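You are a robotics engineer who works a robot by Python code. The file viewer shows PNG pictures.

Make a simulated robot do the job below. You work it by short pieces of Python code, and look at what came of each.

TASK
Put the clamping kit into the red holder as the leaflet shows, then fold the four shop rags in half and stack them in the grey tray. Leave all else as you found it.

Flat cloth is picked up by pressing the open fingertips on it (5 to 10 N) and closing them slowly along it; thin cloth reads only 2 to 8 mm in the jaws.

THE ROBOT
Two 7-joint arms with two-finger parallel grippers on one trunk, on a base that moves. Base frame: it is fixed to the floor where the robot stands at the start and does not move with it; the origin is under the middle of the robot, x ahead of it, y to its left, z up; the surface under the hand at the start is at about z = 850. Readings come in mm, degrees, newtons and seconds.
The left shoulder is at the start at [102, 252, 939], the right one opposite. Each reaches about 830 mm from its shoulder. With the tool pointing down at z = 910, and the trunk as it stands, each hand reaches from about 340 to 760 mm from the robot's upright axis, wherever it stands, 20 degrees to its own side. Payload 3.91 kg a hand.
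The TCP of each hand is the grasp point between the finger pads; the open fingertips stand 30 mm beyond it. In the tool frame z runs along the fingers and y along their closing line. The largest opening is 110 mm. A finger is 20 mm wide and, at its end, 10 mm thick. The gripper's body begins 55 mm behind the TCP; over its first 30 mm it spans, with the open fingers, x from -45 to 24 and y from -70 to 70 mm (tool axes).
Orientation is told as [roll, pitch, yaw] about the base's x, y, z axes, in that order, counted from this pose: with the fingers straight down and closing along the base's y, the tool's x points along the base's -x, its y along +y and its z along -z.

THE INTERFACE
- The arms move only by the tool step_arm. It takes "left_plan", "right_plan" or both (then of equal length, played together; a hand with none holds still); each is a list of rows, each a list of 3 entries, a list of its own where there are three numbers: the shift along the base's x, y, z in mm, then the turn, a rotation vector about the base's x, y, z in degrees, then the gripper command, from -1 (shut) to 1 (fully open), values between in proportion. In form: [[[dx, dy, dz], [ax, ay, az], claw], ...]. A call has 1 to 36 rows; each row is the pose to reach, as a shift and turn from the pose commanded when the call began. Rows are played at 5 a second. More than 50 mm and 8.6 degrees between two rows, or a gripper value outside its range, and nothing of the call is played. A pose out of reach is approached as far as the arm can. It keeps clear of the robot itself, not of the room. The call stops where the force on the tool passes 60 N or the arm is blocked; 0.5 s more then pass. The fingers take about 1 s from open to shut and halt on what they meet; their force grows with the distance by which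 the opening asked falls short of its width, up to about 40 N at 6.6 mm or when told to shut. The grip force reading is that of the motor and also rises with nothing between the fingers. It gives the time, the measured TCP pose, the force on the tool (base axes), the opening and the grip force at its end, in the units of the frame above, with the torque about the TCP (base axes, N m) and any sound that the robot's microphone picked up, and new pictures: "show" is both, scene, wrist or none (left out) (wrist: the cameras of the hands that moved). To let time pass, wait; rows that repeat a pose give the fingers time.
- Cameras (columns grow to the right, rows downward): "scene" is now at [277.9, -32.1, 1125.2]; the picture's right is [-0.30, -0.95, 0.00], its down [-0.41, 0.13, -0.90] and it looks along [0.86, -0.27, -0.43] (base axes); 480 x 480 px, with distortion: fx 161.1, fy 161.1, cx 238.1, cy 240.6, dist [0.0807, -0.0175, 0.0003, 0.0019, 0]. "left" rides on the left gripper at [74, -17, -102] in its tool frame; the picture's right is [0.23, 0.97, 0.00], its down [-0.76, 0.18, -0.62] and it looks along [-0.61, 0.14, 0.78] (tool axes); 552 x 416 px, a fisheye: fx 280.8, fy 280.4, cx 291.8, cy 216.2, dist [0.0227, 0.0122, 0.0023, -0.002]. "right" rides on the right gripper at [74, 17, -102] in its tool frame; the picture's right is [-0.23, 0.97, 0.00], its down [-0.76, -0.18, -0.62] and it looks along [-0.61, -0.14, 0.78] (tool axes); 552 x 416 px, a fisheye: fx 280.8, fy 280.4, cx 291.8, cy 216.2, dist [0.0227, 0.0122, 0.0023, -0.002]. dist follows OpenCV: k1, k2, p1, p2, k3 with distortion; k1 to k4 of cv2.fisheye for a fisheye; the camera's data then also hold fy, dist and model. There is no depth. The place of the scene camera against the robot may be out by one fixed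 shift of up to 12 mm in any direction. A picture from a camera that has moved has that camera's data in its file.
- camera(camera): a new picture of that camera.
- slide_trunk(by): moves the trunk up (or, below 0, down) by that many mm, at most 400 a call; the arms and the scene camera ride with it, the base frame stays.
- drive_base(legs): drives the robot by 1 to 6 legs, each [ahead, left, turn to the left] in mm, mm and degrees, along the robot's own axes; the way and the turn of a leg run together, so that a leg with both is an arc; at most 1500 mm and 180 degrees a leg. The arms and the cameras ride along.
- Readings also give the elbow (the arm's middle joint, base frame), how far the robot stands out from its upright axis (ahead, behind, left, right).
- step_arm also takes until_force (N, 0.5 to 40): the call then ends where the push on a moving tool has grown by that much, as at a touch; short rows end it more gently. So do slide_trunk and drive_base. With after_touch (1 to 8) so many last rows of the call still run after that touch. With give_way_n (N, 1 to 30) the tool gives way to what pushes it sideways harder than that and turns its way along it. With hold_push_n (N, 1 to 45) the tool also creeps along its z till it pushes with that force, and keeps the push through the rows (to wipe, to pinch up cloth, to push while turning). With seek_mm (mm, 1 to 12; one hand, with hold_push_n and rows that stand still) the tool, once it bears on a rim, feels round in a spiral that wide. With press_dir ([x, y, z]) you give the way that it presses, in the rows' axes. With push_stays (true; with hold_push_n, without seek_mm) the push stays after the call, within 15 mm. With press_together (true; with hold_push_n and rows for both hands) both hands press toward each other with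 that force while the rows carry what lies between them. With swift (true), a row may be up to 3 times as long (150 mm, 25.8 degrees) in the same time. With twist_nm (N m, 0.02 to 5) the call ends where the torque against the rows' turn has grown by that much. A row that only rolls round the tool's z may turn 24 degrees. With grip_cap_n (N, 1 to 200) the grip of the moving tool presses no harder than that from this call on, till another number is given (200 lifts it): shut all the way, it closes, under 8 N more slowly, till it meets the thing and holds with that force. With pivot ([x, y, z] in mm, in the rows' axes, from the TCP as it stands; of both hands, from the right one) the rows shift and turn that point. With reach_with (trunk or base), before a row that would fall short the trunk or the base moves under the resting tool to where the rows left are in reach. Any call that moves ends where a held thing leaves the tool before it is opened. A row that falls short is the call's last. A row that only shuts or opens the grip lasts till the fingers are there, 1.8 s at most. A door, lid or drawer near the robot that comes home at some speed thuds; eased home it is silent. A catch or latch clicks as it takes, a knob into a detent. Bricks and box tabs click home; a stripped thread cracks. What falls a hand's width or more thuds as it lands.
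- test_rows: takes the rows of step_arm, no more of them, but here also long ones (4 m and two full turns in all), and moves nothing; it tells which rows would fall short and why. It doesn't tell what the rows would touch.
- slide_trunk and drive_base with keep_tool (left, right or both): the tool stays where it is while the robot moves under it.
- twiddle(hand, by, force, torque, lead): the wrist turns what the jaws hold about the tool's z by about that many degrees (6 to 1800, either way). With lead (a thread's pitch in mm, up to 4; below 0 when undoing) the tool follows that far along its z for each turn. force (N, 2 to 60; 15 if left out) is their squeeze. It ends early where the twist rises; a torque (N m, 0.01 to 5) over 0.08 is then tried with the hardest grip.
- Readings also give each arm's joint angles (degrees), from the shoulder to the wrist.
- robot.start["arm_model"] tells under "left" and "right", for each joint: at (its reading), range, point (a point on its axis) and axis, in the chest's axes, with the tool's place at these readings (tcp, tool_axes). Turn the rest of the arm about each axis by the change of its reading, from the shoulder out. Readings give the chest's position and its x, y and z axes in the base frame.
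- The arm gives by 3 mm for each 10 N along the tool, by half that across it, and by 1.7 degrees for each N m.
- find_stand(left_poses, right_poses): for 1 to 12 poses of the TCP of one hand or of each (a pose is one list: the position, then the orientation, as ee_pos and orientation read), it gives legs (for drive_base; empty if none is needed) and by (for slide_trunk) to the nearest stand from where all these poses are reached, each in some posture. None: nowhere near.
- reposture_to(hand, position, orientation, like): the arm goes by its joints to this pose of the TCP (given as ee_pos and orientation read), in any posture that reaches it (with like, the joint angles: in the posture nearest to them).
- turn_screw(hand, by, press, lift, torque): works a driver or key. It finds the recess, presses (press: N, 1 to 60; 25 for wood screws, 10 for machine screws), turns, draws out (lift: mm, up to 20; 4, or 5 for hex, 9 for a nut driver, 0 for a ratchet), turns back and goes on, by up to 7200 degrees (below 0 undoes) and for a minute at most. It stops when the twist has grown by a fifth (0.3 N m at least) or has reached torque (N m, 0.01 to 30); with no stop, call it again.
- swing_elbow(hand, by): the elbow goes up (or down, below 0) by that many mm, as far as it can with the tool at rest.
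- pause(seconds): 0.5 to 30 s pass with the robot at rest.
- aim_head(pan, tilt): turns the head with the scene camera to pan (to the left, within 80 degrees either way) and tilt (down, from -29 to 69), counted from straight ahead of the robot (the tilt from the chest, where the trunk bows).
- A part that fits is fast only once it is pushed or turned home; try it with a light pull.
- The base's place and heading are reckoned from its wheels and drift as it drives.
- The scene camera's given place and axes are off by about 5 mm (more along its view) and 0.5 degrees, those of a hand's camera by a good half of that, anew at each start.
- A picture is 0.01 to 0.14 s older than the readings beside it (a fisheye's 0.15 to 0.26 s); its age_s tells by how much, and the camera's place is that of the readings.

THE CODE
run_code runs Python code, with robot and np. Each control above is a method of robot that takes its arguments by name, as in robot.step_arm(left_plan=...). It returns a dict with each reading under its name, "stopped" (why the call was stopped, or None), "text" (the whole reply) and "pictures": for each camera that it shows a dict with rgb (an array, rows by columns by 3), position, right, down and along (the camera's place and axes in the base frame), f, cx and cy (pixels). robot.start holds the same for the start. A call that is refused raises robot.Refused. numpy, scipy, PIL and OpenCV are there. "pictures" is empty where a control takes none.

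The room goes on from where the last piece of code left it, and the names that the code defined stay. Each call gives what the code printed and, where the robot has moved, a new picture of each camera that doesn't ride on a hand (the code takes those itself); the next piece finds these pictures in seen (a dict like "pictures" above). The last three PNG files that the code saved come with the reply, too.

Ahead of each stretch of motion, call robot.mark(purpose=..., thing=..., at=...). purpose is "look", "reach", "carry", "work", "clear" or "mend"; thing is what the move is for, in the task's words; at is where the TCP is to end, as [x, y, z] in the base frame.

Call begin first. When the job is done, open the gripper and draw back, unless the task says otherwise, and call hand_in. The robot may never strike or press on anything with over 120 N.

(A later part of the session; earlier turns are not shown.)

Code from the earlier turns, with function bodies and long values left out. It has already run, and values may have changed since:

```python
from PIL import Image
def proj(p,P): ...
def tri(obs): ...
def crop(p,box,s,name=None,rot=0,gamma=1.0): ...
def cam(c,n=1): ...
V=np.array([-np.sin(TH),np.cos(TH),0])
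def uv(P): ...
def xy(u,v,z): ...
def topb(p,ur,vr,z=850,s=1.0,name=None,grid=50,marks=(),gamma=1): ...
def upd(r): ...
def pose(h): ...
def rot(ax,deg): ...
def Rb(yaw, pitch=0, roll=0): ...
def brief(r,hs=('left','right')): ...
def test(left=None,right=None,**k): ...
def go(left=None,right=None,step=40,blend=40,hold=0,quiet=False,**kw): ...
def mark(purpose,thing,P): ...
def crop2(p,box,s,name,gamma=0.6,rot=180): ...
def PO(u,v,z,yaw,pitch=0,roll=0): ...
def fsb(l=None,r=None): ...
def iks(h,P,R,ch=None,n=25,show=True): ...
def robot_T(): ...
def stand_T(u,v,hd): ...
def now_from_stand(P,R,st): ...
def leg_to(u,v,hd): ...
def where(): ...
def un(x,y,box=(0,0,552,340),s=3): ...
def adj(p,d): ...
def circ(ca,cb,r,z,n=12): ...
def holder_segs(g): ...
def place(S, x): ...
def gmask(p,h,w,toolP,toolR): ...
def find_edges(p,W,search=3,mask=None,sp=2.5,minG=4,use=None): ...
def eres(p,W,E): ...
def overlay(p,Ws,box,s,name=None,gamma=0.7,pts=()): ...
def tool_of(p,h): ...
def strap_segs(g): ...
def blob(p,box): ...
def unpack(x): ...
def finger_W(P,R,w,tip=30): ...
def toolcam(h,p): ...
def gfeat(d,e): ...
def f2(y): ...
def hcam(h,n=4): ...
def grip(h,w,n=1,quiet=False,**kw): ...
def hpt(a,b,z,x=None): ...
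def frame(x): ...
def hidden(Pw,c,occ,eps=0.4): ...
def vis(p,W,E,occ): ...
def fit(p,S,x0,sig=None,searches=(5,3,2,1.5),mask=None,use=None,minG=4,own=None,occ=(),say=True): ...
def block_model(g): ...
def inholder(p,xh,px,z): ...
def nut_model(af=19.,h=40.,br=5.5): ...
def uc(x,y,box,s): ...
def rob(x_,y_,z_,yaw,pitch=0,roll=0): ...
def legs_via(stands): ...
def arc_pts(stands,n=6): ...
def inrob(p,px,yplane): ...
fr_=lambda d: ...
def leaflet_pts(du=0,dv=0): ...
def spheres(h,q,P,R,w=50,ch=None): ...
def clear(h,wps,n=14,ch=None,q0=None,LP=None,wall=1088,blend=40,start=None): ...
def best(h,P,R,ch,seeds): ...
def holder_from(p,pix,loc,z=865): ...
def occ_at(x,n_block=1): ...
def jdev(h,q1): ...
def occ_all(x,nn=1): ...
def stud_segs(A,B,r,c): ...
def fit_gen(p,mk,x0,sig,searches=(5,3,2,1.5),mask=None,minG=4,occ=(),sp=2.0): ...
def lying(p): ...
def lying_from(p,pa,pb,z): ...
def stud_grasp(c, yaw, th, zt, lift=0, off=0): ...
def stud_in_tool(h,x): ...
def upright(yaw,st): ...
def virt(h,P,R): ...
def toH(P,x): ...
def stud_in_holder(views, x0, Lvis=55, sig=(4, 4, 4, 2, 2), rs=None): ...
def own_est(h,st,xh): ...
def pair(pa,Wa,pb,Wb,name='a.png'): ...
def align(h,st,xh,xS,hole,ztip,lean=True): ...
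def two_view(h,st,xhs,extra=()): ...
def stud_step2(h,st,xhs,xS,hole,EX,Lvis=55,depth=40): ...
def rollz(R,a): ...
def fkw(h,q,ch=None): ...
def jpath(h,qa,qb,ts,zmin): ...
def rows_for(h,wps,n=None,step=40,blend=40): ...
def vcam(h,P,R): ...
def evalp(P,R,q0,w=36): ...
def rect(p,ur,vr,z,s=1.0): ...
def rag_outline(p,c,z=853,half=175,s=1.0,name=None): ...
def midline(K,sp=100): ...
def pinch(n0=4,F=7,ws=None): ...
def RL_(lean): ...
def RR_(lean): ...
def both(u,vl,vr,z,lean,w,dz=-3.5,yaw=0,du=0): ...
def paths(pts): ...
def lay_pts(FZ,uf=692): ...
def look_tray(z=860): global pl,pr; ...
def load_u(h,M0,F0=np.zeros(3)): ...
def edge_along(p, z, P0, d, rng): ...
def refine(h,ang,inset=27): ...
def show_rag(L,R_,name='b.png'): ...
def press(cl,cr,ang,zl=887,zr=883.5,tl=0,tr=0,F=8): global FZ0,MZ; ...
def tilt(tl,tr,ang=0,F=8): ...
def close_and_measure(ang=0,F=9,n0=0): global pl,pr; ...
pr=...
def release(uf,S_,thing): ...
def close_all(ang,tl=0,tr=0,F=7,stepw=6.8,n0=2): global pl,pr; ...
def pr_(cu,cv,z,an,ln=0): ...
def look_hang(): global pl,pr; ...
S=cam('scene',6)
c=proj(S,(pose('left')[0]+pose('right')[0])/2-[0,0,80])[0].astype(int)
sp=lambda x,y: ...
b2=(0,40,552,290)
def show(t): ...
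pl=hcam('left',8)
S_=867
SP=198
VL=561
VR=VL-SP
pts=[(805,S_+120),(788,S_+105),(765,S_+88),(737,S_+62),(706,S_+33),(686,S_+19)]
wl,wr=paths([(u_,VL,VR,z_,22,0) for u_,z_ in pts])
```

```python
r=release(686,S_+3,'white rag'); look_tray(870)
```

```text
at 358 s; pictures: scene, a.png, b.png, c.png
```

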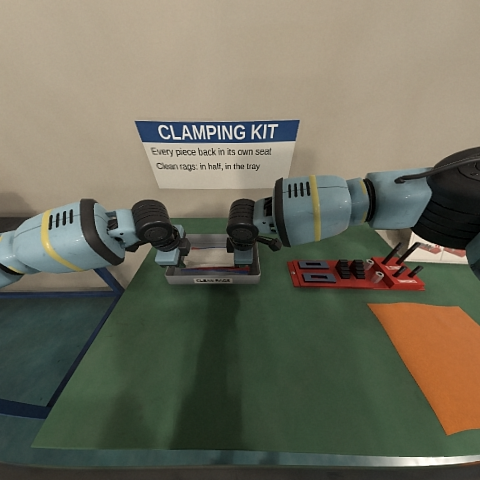

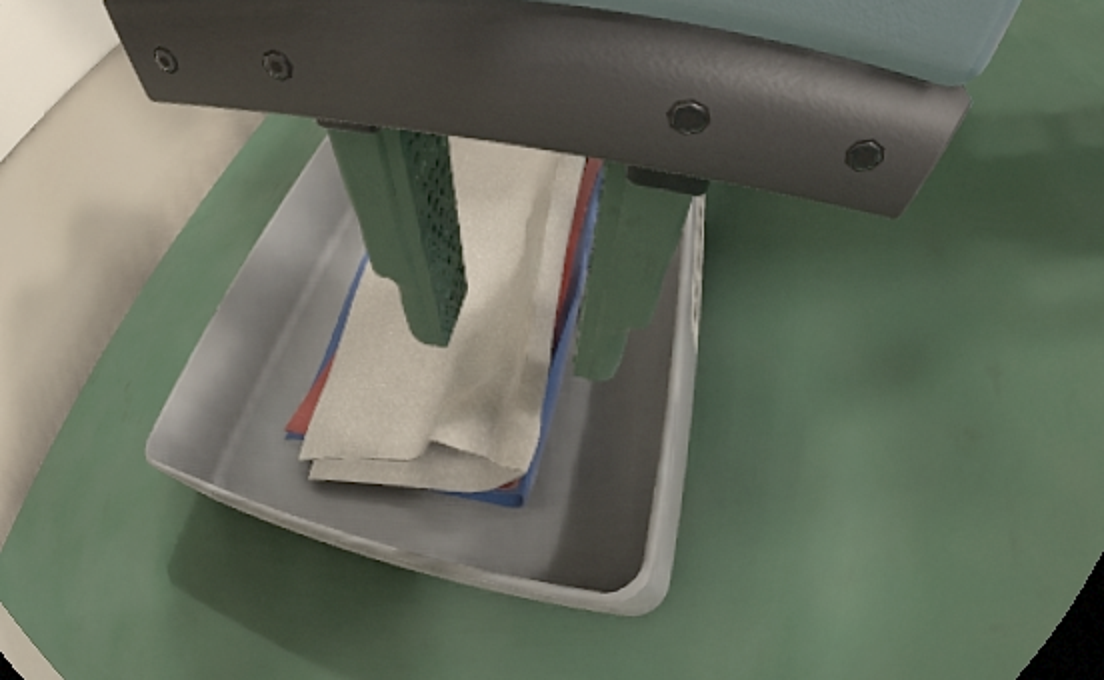

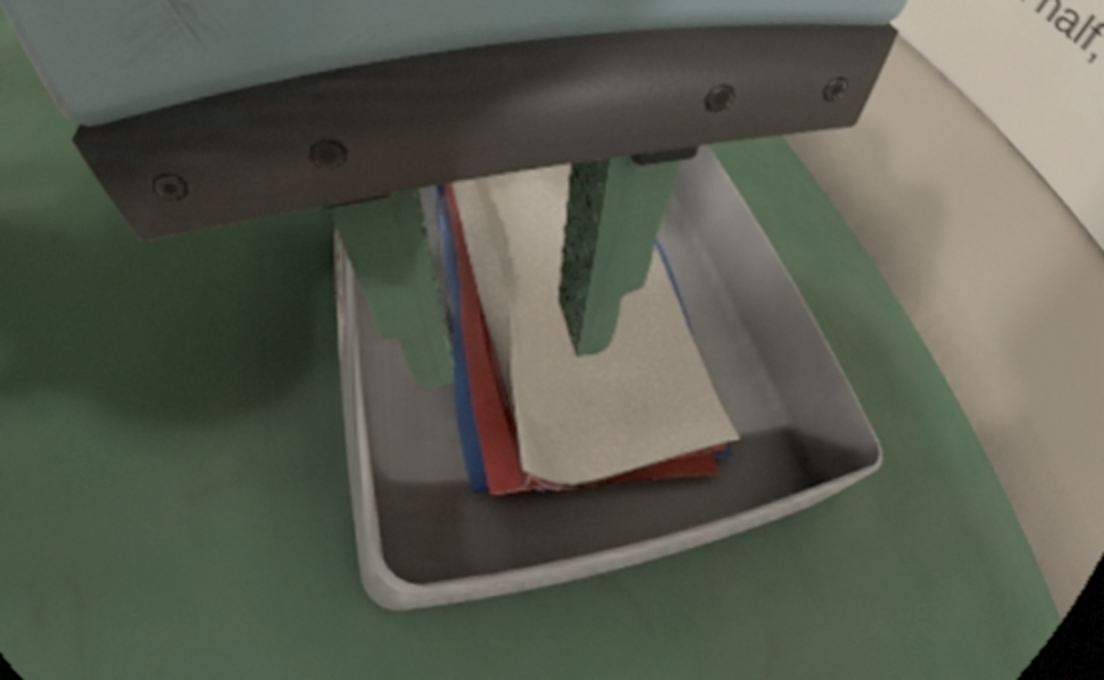

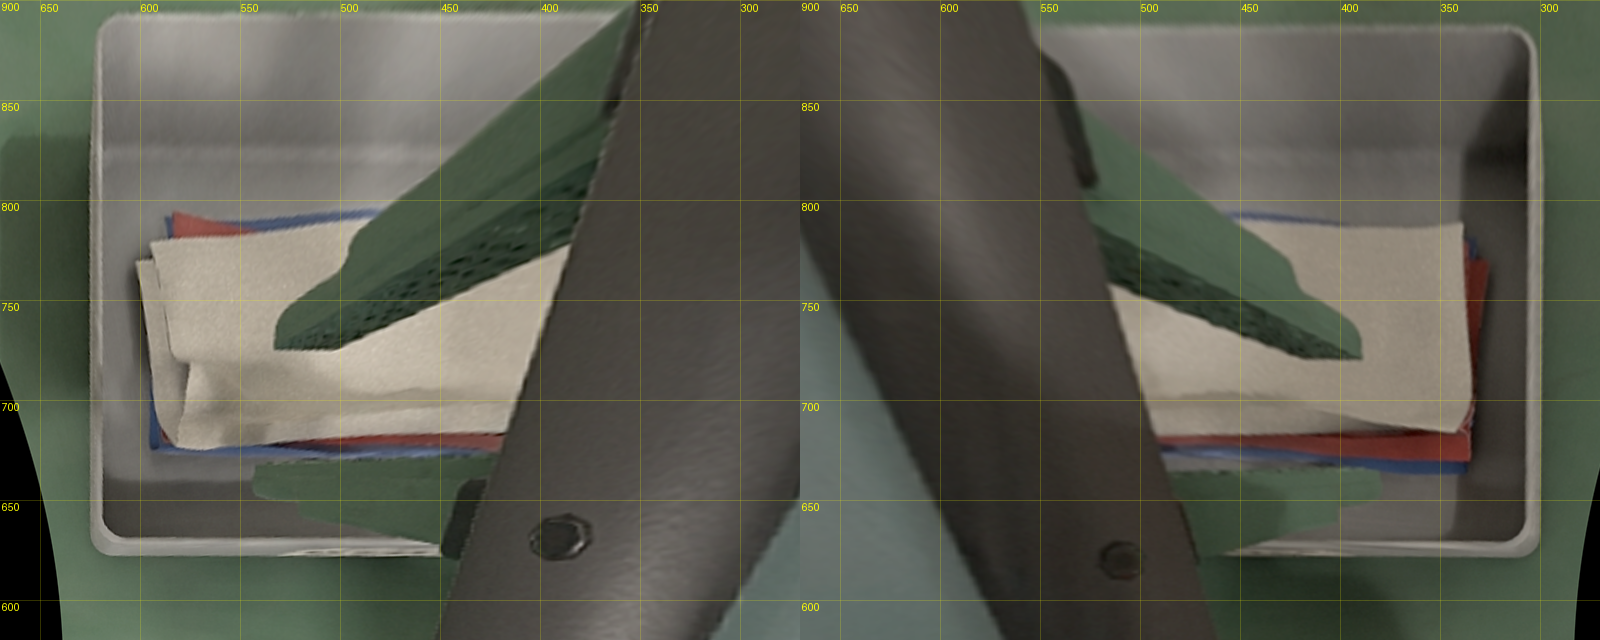

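```python
OW=41; ang=0
HL=xy(455,254,935); HR=xy(455,50,932); RLw=rot(V,0.6)@Rb(-90); RRw=rot(V,0.5)@Rb(90)
wl=[(xy(625,545,978),RL_(12),OW),(xy(515,380,972),RL_(0),OW),(HL,RLw,OW)]
wr=[(xy(620,342,978),RR_(12),OW),(xy(510,176,968),RR_(0),OW),(HR,RRw,OW)]
o=test(left=wl,right=wr)
mark('reach','orange rag, on its middle line',xy(440,-42,883))
r=go(left=wl,right=wr,step=40,quiet=True)
S39=cam('scene',6); crop(S39,(150,215,280,300),10,'a.png')
r=upd(robot.drive_base(legs=legs_via([(100,62,0)]))); brief(r); where()
L=refine('left',ang); R_=refine('right',ang); show_rag(L,R_)
```

```text
every row is in reach
t 364.6 stopped: None
  left uvz [441.82 -54.82 934.6 ] ori [-0.6, -0.1, -105.1] F [-0.05  0.19 -0.2 ] w 41.0 gf 0.2 q [100.4, -5.3, -88.7, 97.2, 78.9, -93.6, 11.8] elb [ 475.97  252.38 1110.  ]
  right uvz [ 441.82 -258.01  932.4 ] ori [0.5, 0.1, 74.6] F [ 0.04  0.22 -0.8 ] w 41.0 gf 0.0 q [130.7, 74.0, -122.2, 135.8, 83.3, -76.6, -28.4] elb [ 276.52 -506.53 1198.8 ]
robot u,v [104.29  59.12] hd 0.4 chest z 1185.5 out [440.0, 280.0, 310.0, 640.0]
left pinch [439.57 -35.07] length 247.5 contrast [0.07 0.05 0.06]
right pinch [ 434.94 -242.26] length 249.0 contrast [0.06 0.05 0.05]
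at 365 s; pictures: scene, a.png, b.png
```

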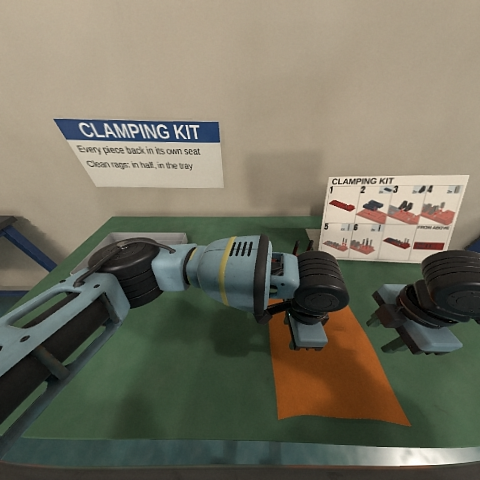

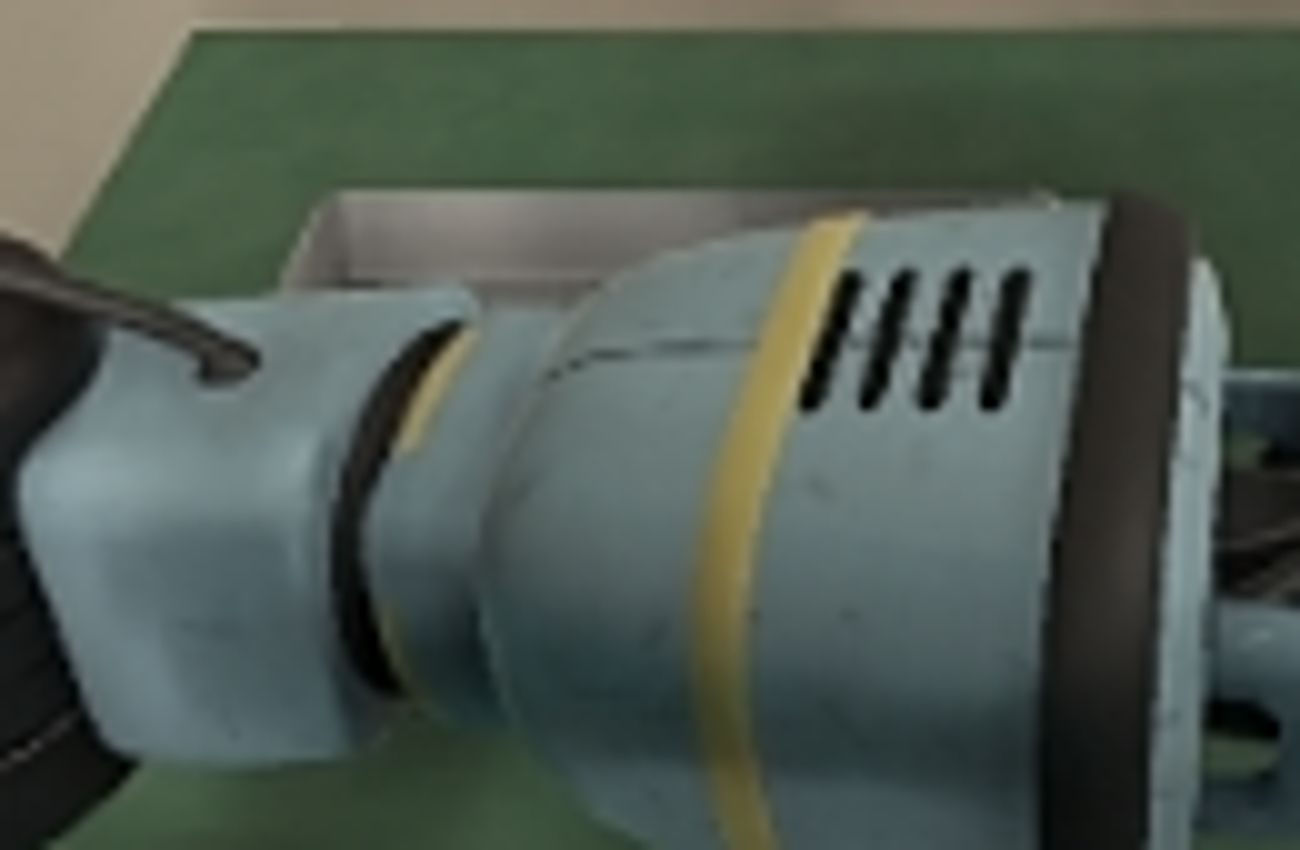

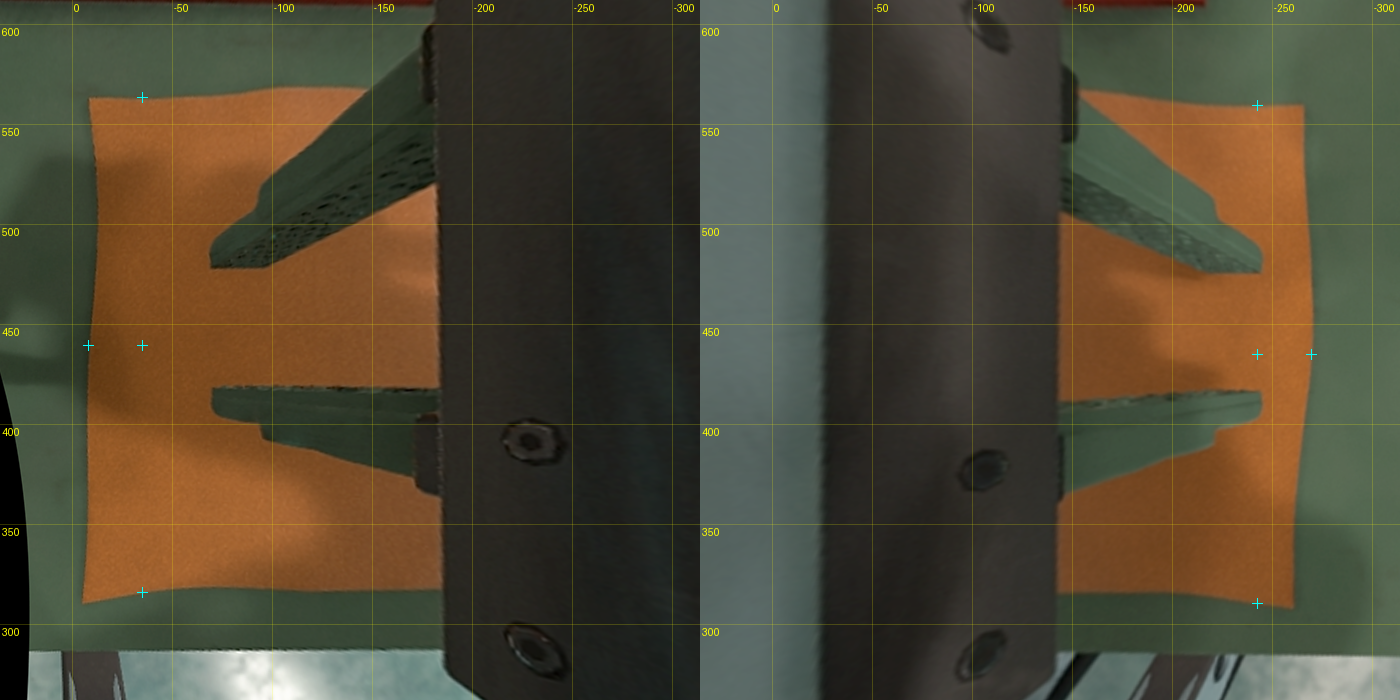

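```python
ang=-0.8
mark('reach','orange rag, on its middle line',xy(439,-35,883))
press((439,-35.5),(434.5,-241.5),ang,tl=0.6,tr=0.5,F=7)
```

```text
{'left': array([0.  , 0.07, 0.01]), 'right': array([-0.01,  0.02,  0.  ])} {'left': array([0.4, 0. , 0.1]), 'right': array([ 0.2,  0.1, -0.7])}
t 367.1 stopped: None
  left uvz [439.27 -35.92 882.7 ] ori [-0.5, -0.1, -106.4] F [ 0.77  1.35 10.1 ] w 41.0 gf 0.2 q [95.9, -2.0, -93.4, 98.9, 73.8, -89.6, 9.9] elb [ 470.82  270.56 1081.9 ]
  right uvz [ 434.02 -241.5   879.8 ] ori [0.4, 0.4, 73.6] F [-0.18 -1.61  8.1 ] w 41.0 gf 0.0 q [119.7, 69.4, -122.1, 134.8, 73.7, -71.0, -21.1] elb [ 302.65 -495.96 1179.9 ]
  > left joints allow a turn about the tool's z of: [180.0, -170.0]
  > right joints allow a turn about the tool's z of: [190.0, -150.0]
left (np.float64(4.3), np.float64(10.2), array([ 0.4,  1.2, 10. ]))
right (np.float64(4.2), np.float64(-5.0), array([-0.3, -1.8,  8.8]))
at 367 s; pictures: scene
```

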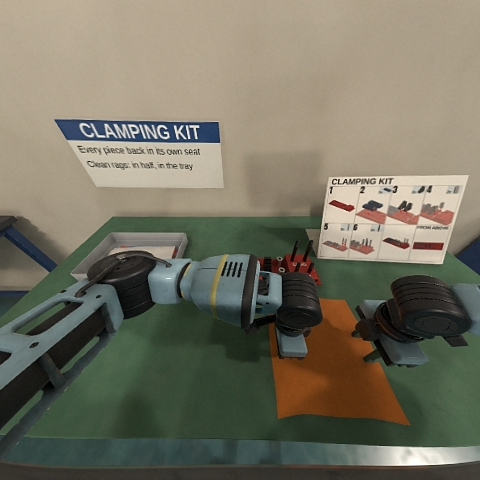

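```python
mark('work','orange rag: pinch it up along the middle line',xy(439,-35,883))
close_all(ang,n0=1,F=6.5)
```

```text
370.1 None 2.0 2.0 38.6 40.4
left back 108.5 front 111.25
right back 110.75 front 109.75
at 370 s; pictures: scene, b.png, a.png
```

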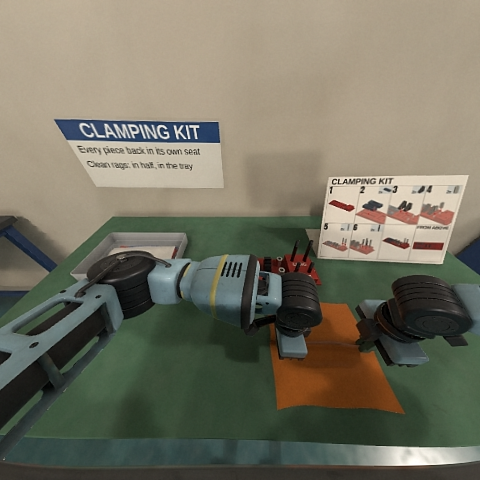

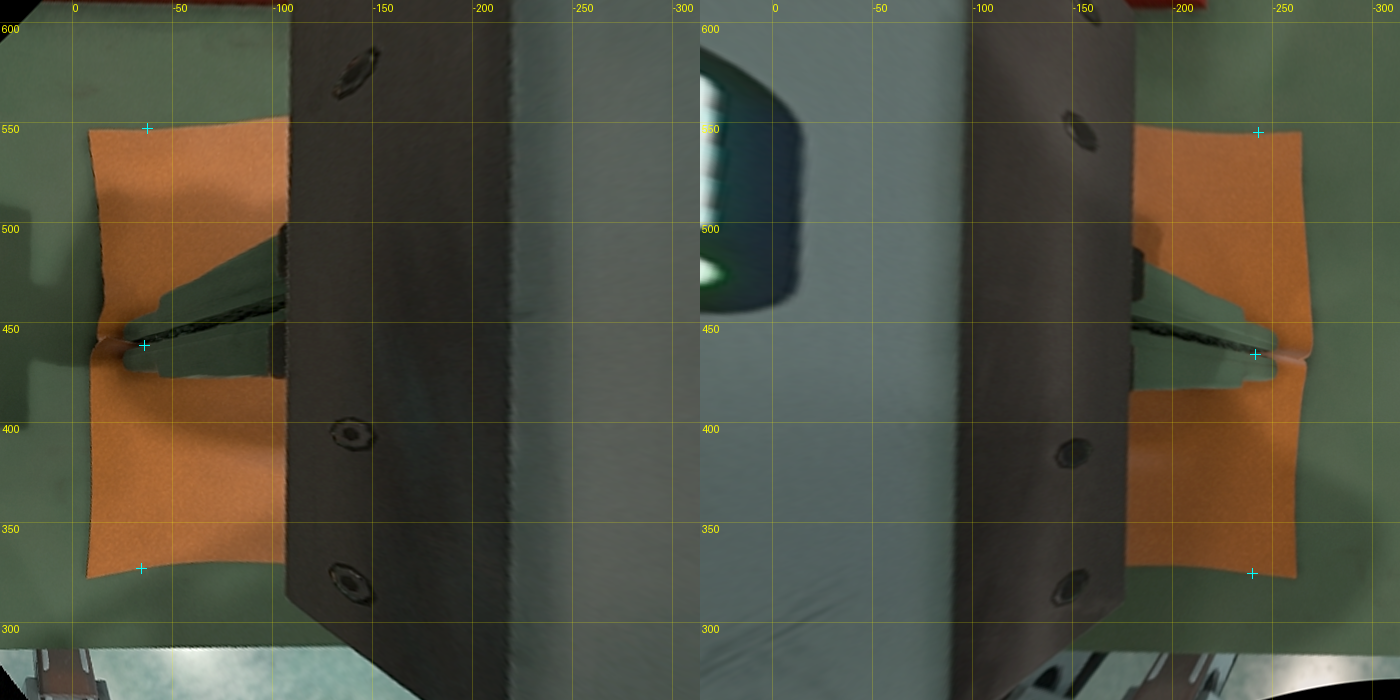

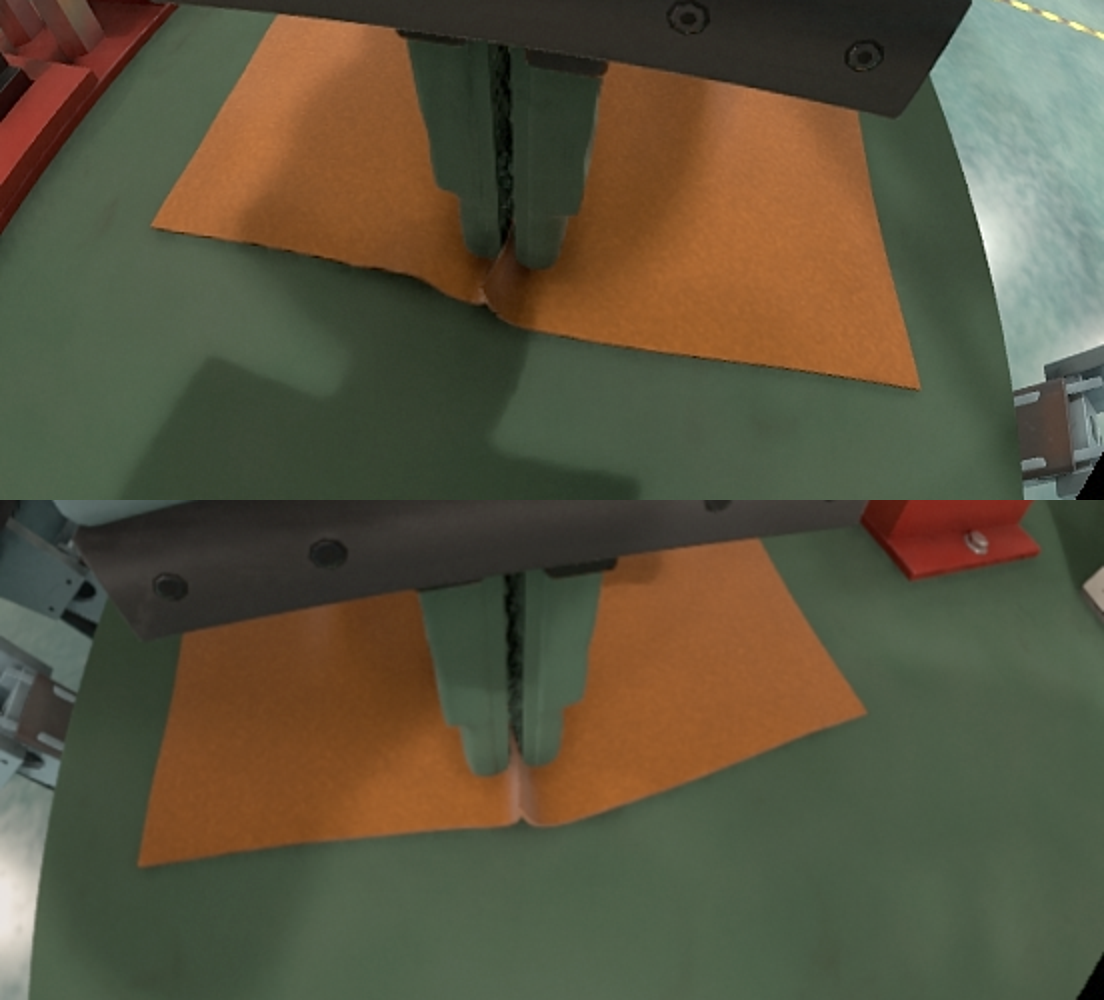

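```python
PL,RL=pose('left'); PR,RR=pose('right'); print(np.linalg.norm((PL-PR)[:2]))
a,b=uv(PL),uv(PR); cu,cv=(a[0]+b[0])/2,(a[1]+b[1])/2
SP=203; W0=pr_(cu+6,cv+4,985,-0.8); SP=201; W1=pr_(cu+45,cv+45,1065,0)
wl=[(PL+[0,0,25],RL,0),W0[0],W1[0]]; wr=[(PR+[0,0,25],RR,0),W0[1],W1[1]]
mark('work','orange rag: lift it so that it hangs folded in half',wl[-1][0])
r=go(left=wl,right=wr,step=26)
if min(r['left_grip_width'],r['right_grip_width'])>1.2:
    mark('carry','orange rag to the grey tray',xy(672,561,920))
    r=upd(robot.drive_base(legs=legs_via([(120,390,0)]))); brief(r); where()
    look_hang()
    S40=cam('scene',6)
    I=Image.new('RGB',(1600,640)); I.paste(topb(pl,(580,900),(270,670),904,2,grid=50),(0,0)); I.paste(topb(S40,(580,900),(270,670),903,2,grid=50),(800,0)); I.save('b.png')
```

```text
205.71246923801192
t 372.7 stopped: None
  left uvz [ 482.27    6.62 1062.8 ] ori [0.3, 0.4, -105.2] F [ 0.1   0.03 -0.4 ] w 2.0 gf 38.7 q [115.9, 4.6, -80.3, 101.2, 95.0, -99.6, 7.0] elb [ 487.05  309.31 1200.9 ]
  right uvz [ 481.38 -194.84 1059.6 ] ori [-0.1, 0.0, 74.4] F [ 0.03 -0.1  -0.6 ] w 2.0 gf 40.2 q [138.5, 60.2, -105.2, 129.0, 104.4, -87.8, -22.5] elb [ 336.07 -467.18 1253.  ]
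  > left joints allow a turn about the tool's z of: [170.0, -190.0]
  > right joints allow a turn about the tool's z of: [200.0, -150.0]
t 376.4 stopped: None
  left uvz [ 496.04  335.67 1062.2 ] ori [0.2, 0.5, -105.7] F [ 0.26  0.18 -0.2 ] w 2.0 gf 38.9 q [115.8, 4.6, -80.3, 101.2, 94.9, -99.6, 7.0] elb [ 503.63  638.72 1201.  ]
  right uvz [ 493.94  133.66 1058.8 ] ori [-0.1, -0.1, 73.9] F [ 0.29  0.08 -0.8 ] w 2.0 gf 40.3 q [138.4, 60.2, -105.3, 129.0, 104.4, -87.8, -22.5] elb [ 346.33 -137.45 1253.1 ]
robot u,v [117.89 391.03] hd -0.1 chest z 1184.7 out [450.0, 280.0, 320.0, 600.0]
at 377 s; pictures: scene, a.png, c.png, b.png
```

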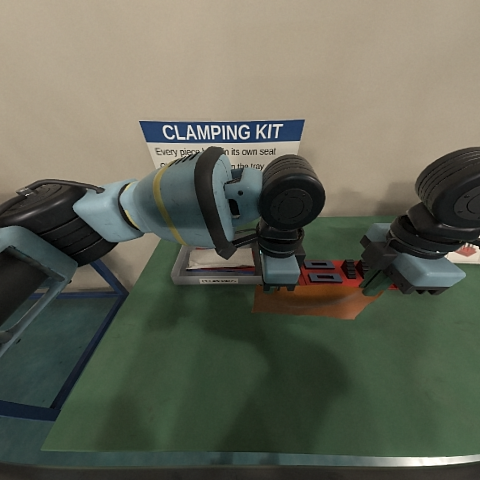

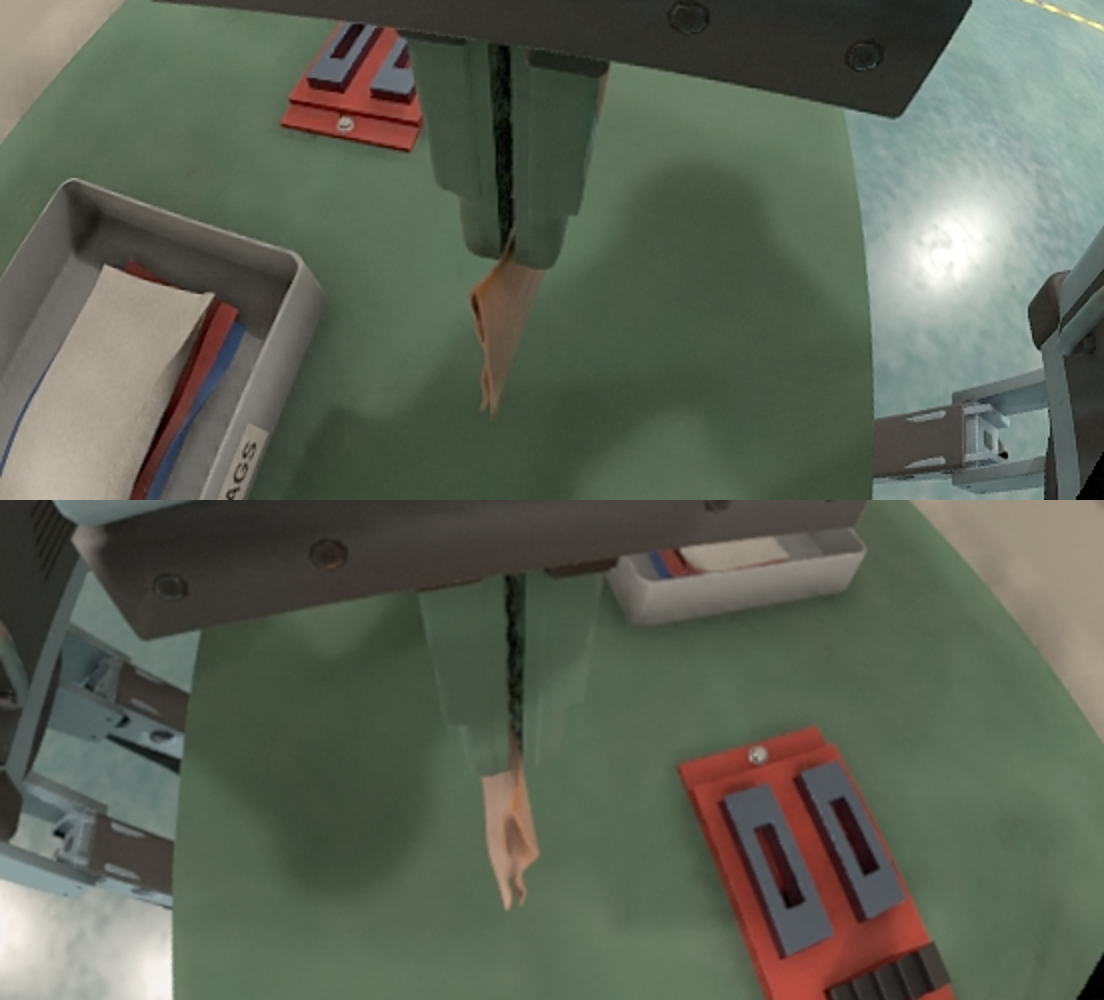

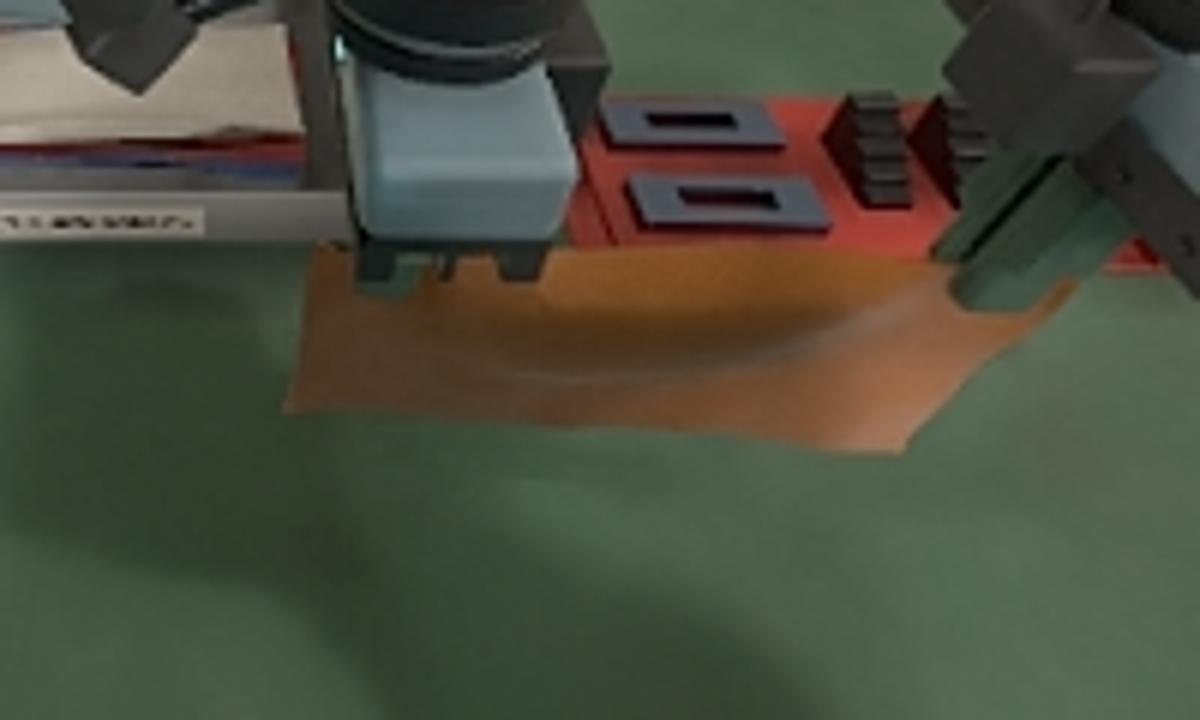

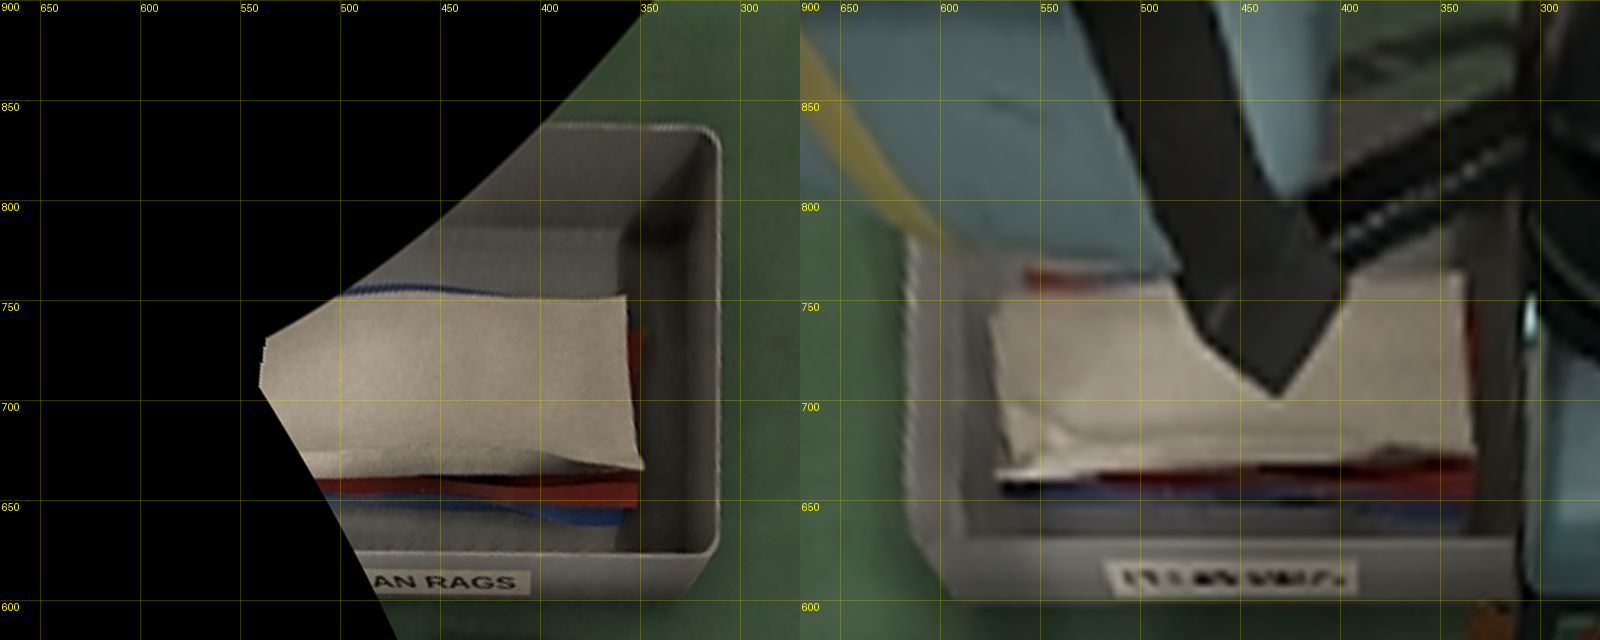

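```python
c=proj(S40,(pose('left')[0]+pose('right')[0])/2-[0,0,80])[0].astype(int)
sp=lambda x,y:(c[0]-100+x/6-0.5,c[1]-60+y/6-0.5)
show(tri([(pl,*un(214,294,b2,2)),(pr,*un(680,52,b2,2))]))
show(tri([(pl,*un(104,265,b2,2)),(pr,*un(789,57,b2,2))]))
show(tri([(pl,*un(238,309,b2,2)),(pr,*un(672,77,b2,2))]))
pl=hcam('left',8); pr=hcam('right',8)
crop(pl,(400,60,552,200),7,'a.png',rot=180,gamma=0.7); crop(pr,(110,220,260,300),8,'b.png',rot=180,gamma=0.7)
```

```text
[679.54 343.24 881.03] ([array([-1.8, -0.9]), array([-1.2,  0.8])],)
[803.85 347.85 851.65] ([array([-1.8, -1.1]), array([-1.3,  1.1])],)
[676.65 340.97 855.61] ([array([-1.4, -0.7]), array([-1. ,  0.6])],)
at 377 s; pictures: a.png, b.png
```

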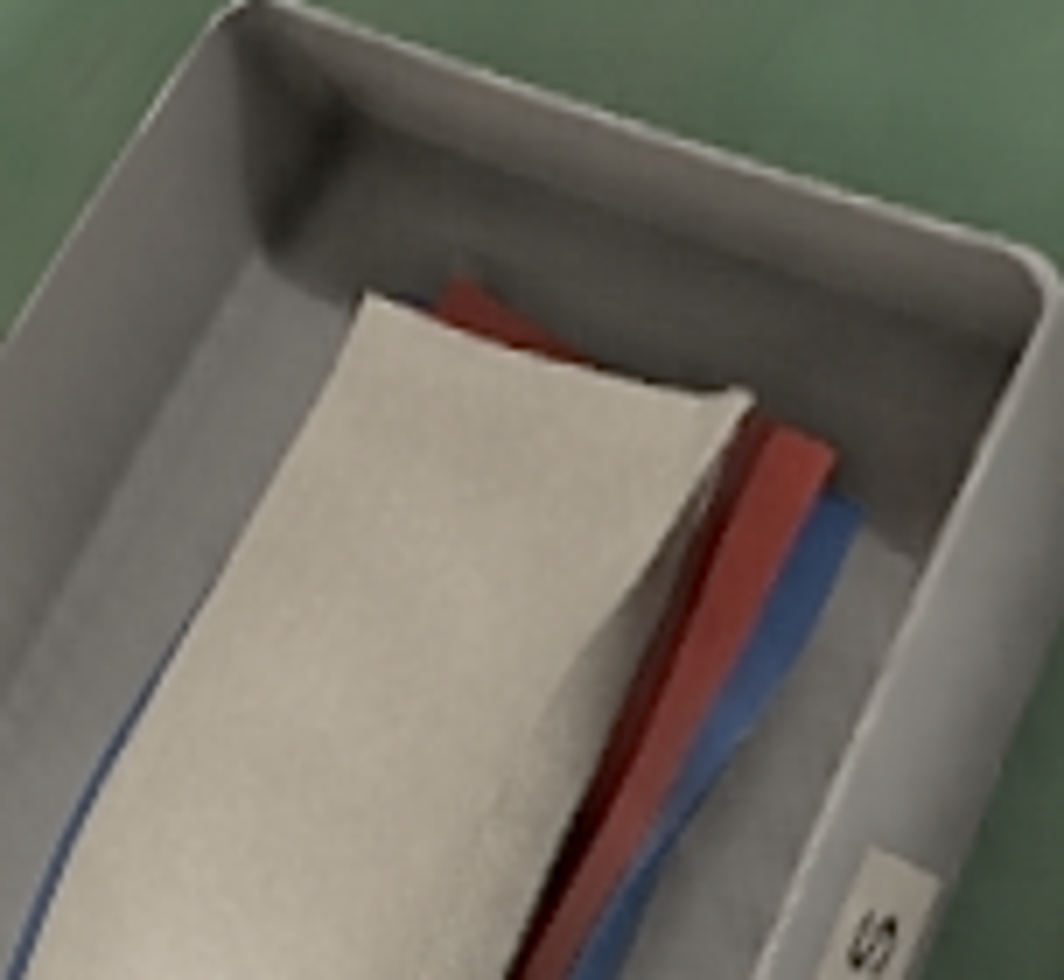

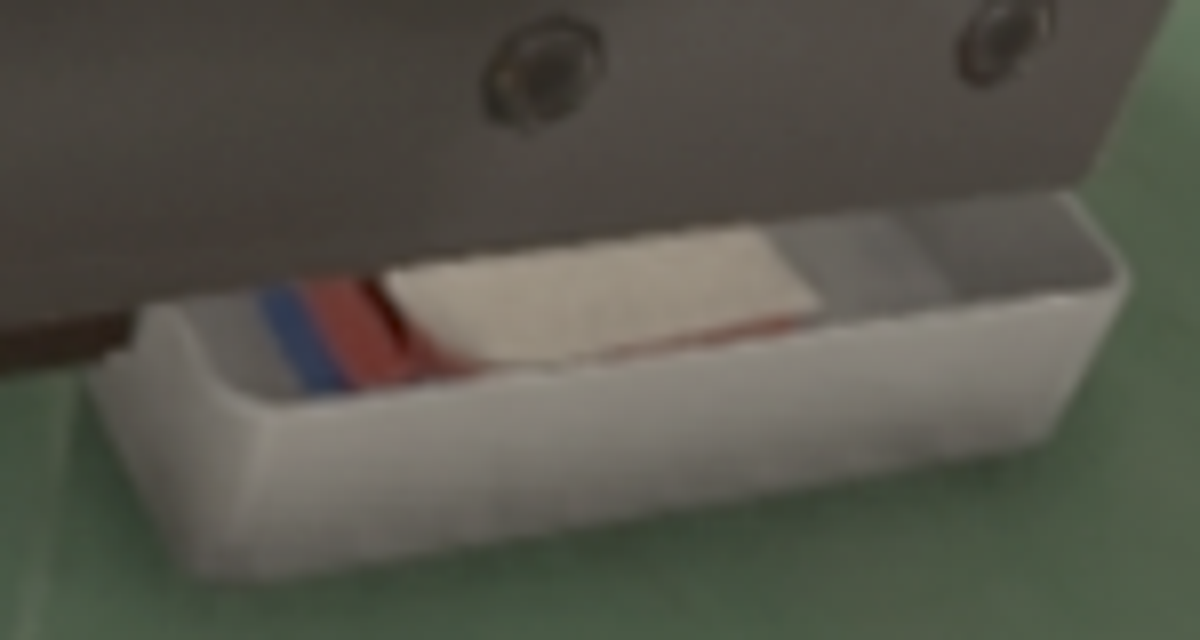

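```python
SP=200; VL=563; VR=VL-SP; S_=866
mark('carry','orange rag, laid folded on the stack in the tray',xy(677,VL,S_+61))
wl,wr=paths([(585,500,500-SP,1046,5,0),(710,VL,VR,1046,16,0),(807,VL,VR,S_+140,22,0)])
o=test(left=wl,right=wr,step=32)
r=go(left=wl,right=wr,step=32,hold=4,quiet=True)
pts=[(806,S_+125),(790,S_+110),(767,S_+92),(738,S_+66),(708,S_+42),(687,S_+33)]
wl,wr=paths([(u_,VL,VR,z_,22,0) for u_,z_ in pts])
r=go(left=wl,right=wr,step=12,blend=6,hold=2)
look_tray(869)
```

```text
every row is in reach
t 384.7 stopped: None
  left uvz [675.98 562.82 926.6 ] ori [21.8, -0.1, -105.4] F [ 1.26  1.08 -0.8 ] w 2.0 gf 38.4 q [100.7, 38.4, -87.0, 102.4, 60.1, -78.3, -23.6] elb [ 443.39  825.62 1120.9 ]
  right uvz [676.19 362.59 923.1 ] ori [-21.9, -0.2, 74.5] F [-0.05  0.19 -1.9 ] w 2.0 gf 39.9 q [120.7, 12.3, -114.1, 90.1, 74.9, -63.6, -5.5] elb [ 500.     94.25 1210.9 ]
  > left joints allow a turn about the tool's z of: [160.0, -260.0]
  > right joints allow a turn about the tool's z of: [230.0, -170.0]
at 385 s; pictures: scene, a.png, b.png, c.png
```

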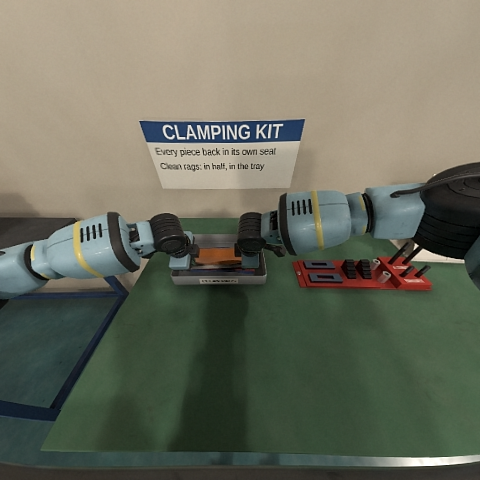

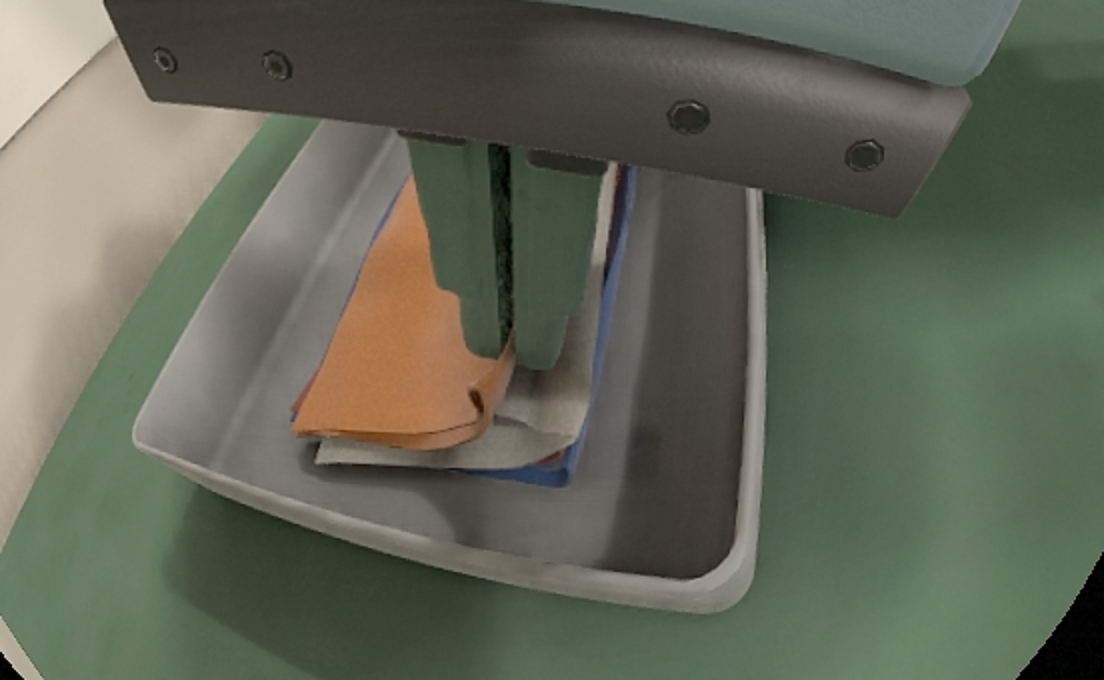

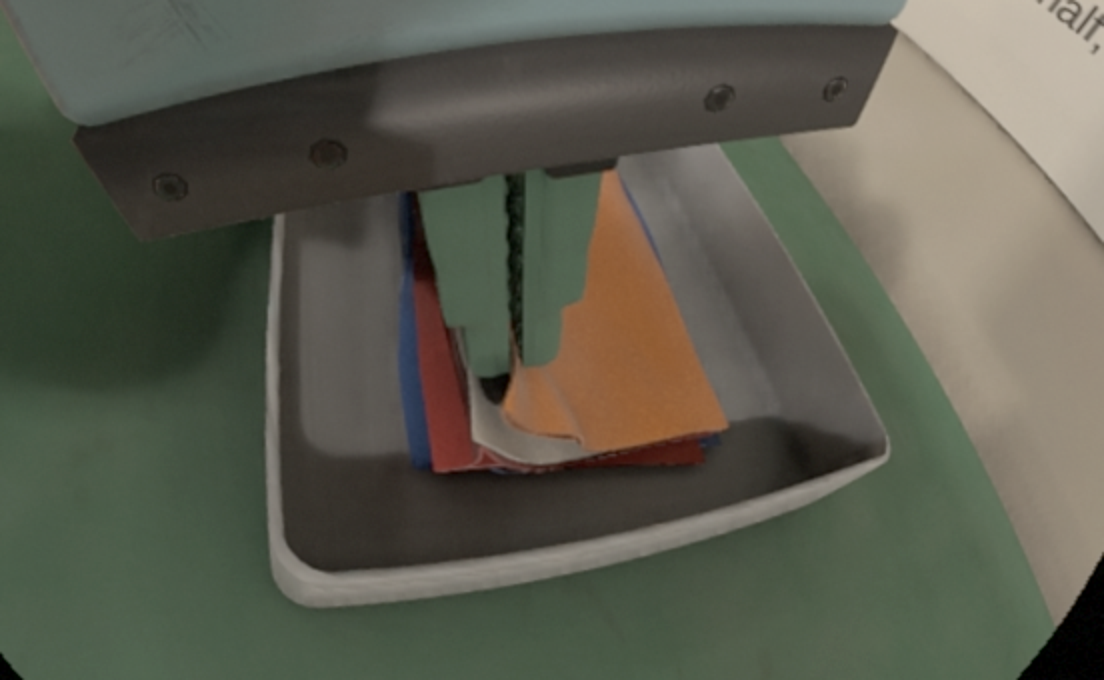

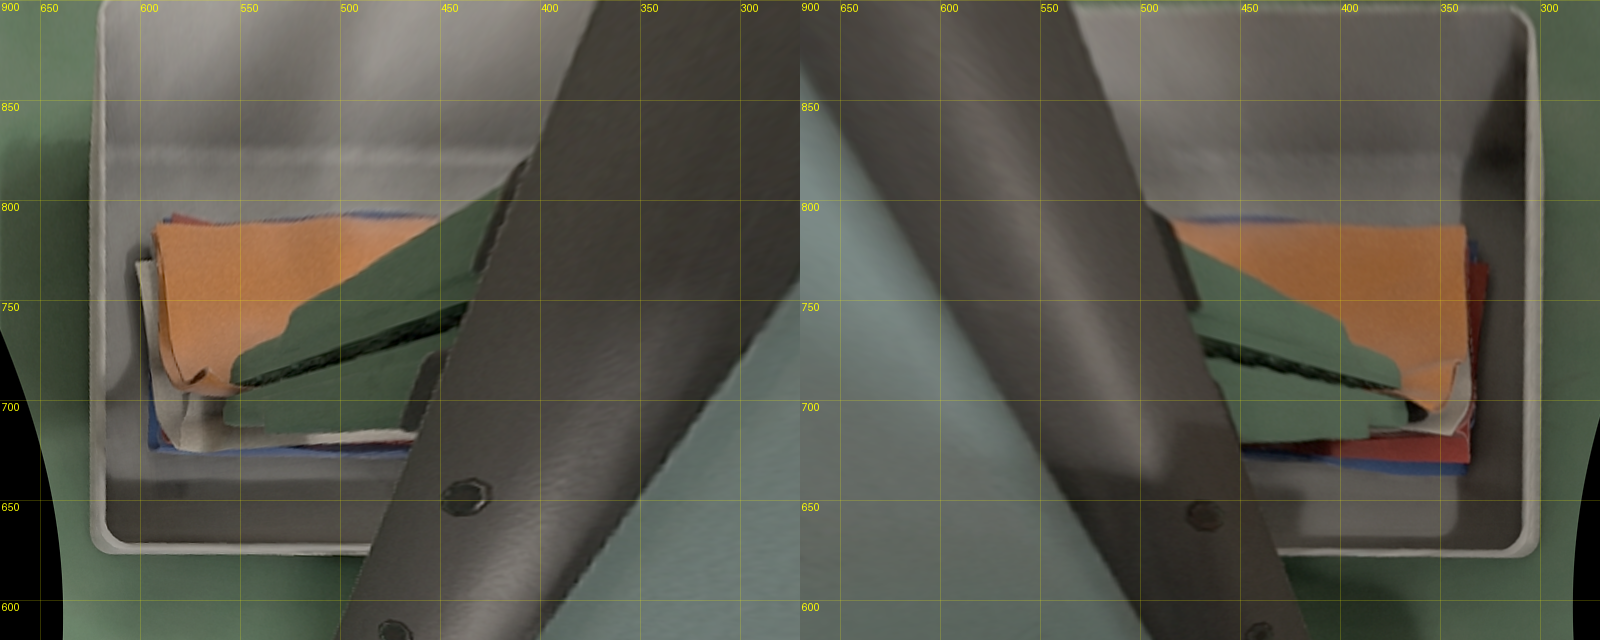

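```python
wl,wr=paths([(678,VL,VR,S_+29,22,0)])
r=go(left=wl,right=wr,step=5,quiet=True)
r=release(678,S_+14,'orange rag'); look_tray(870)
```

```text
at 389 s; pictures: scene, a.png, b.png, c.png
```

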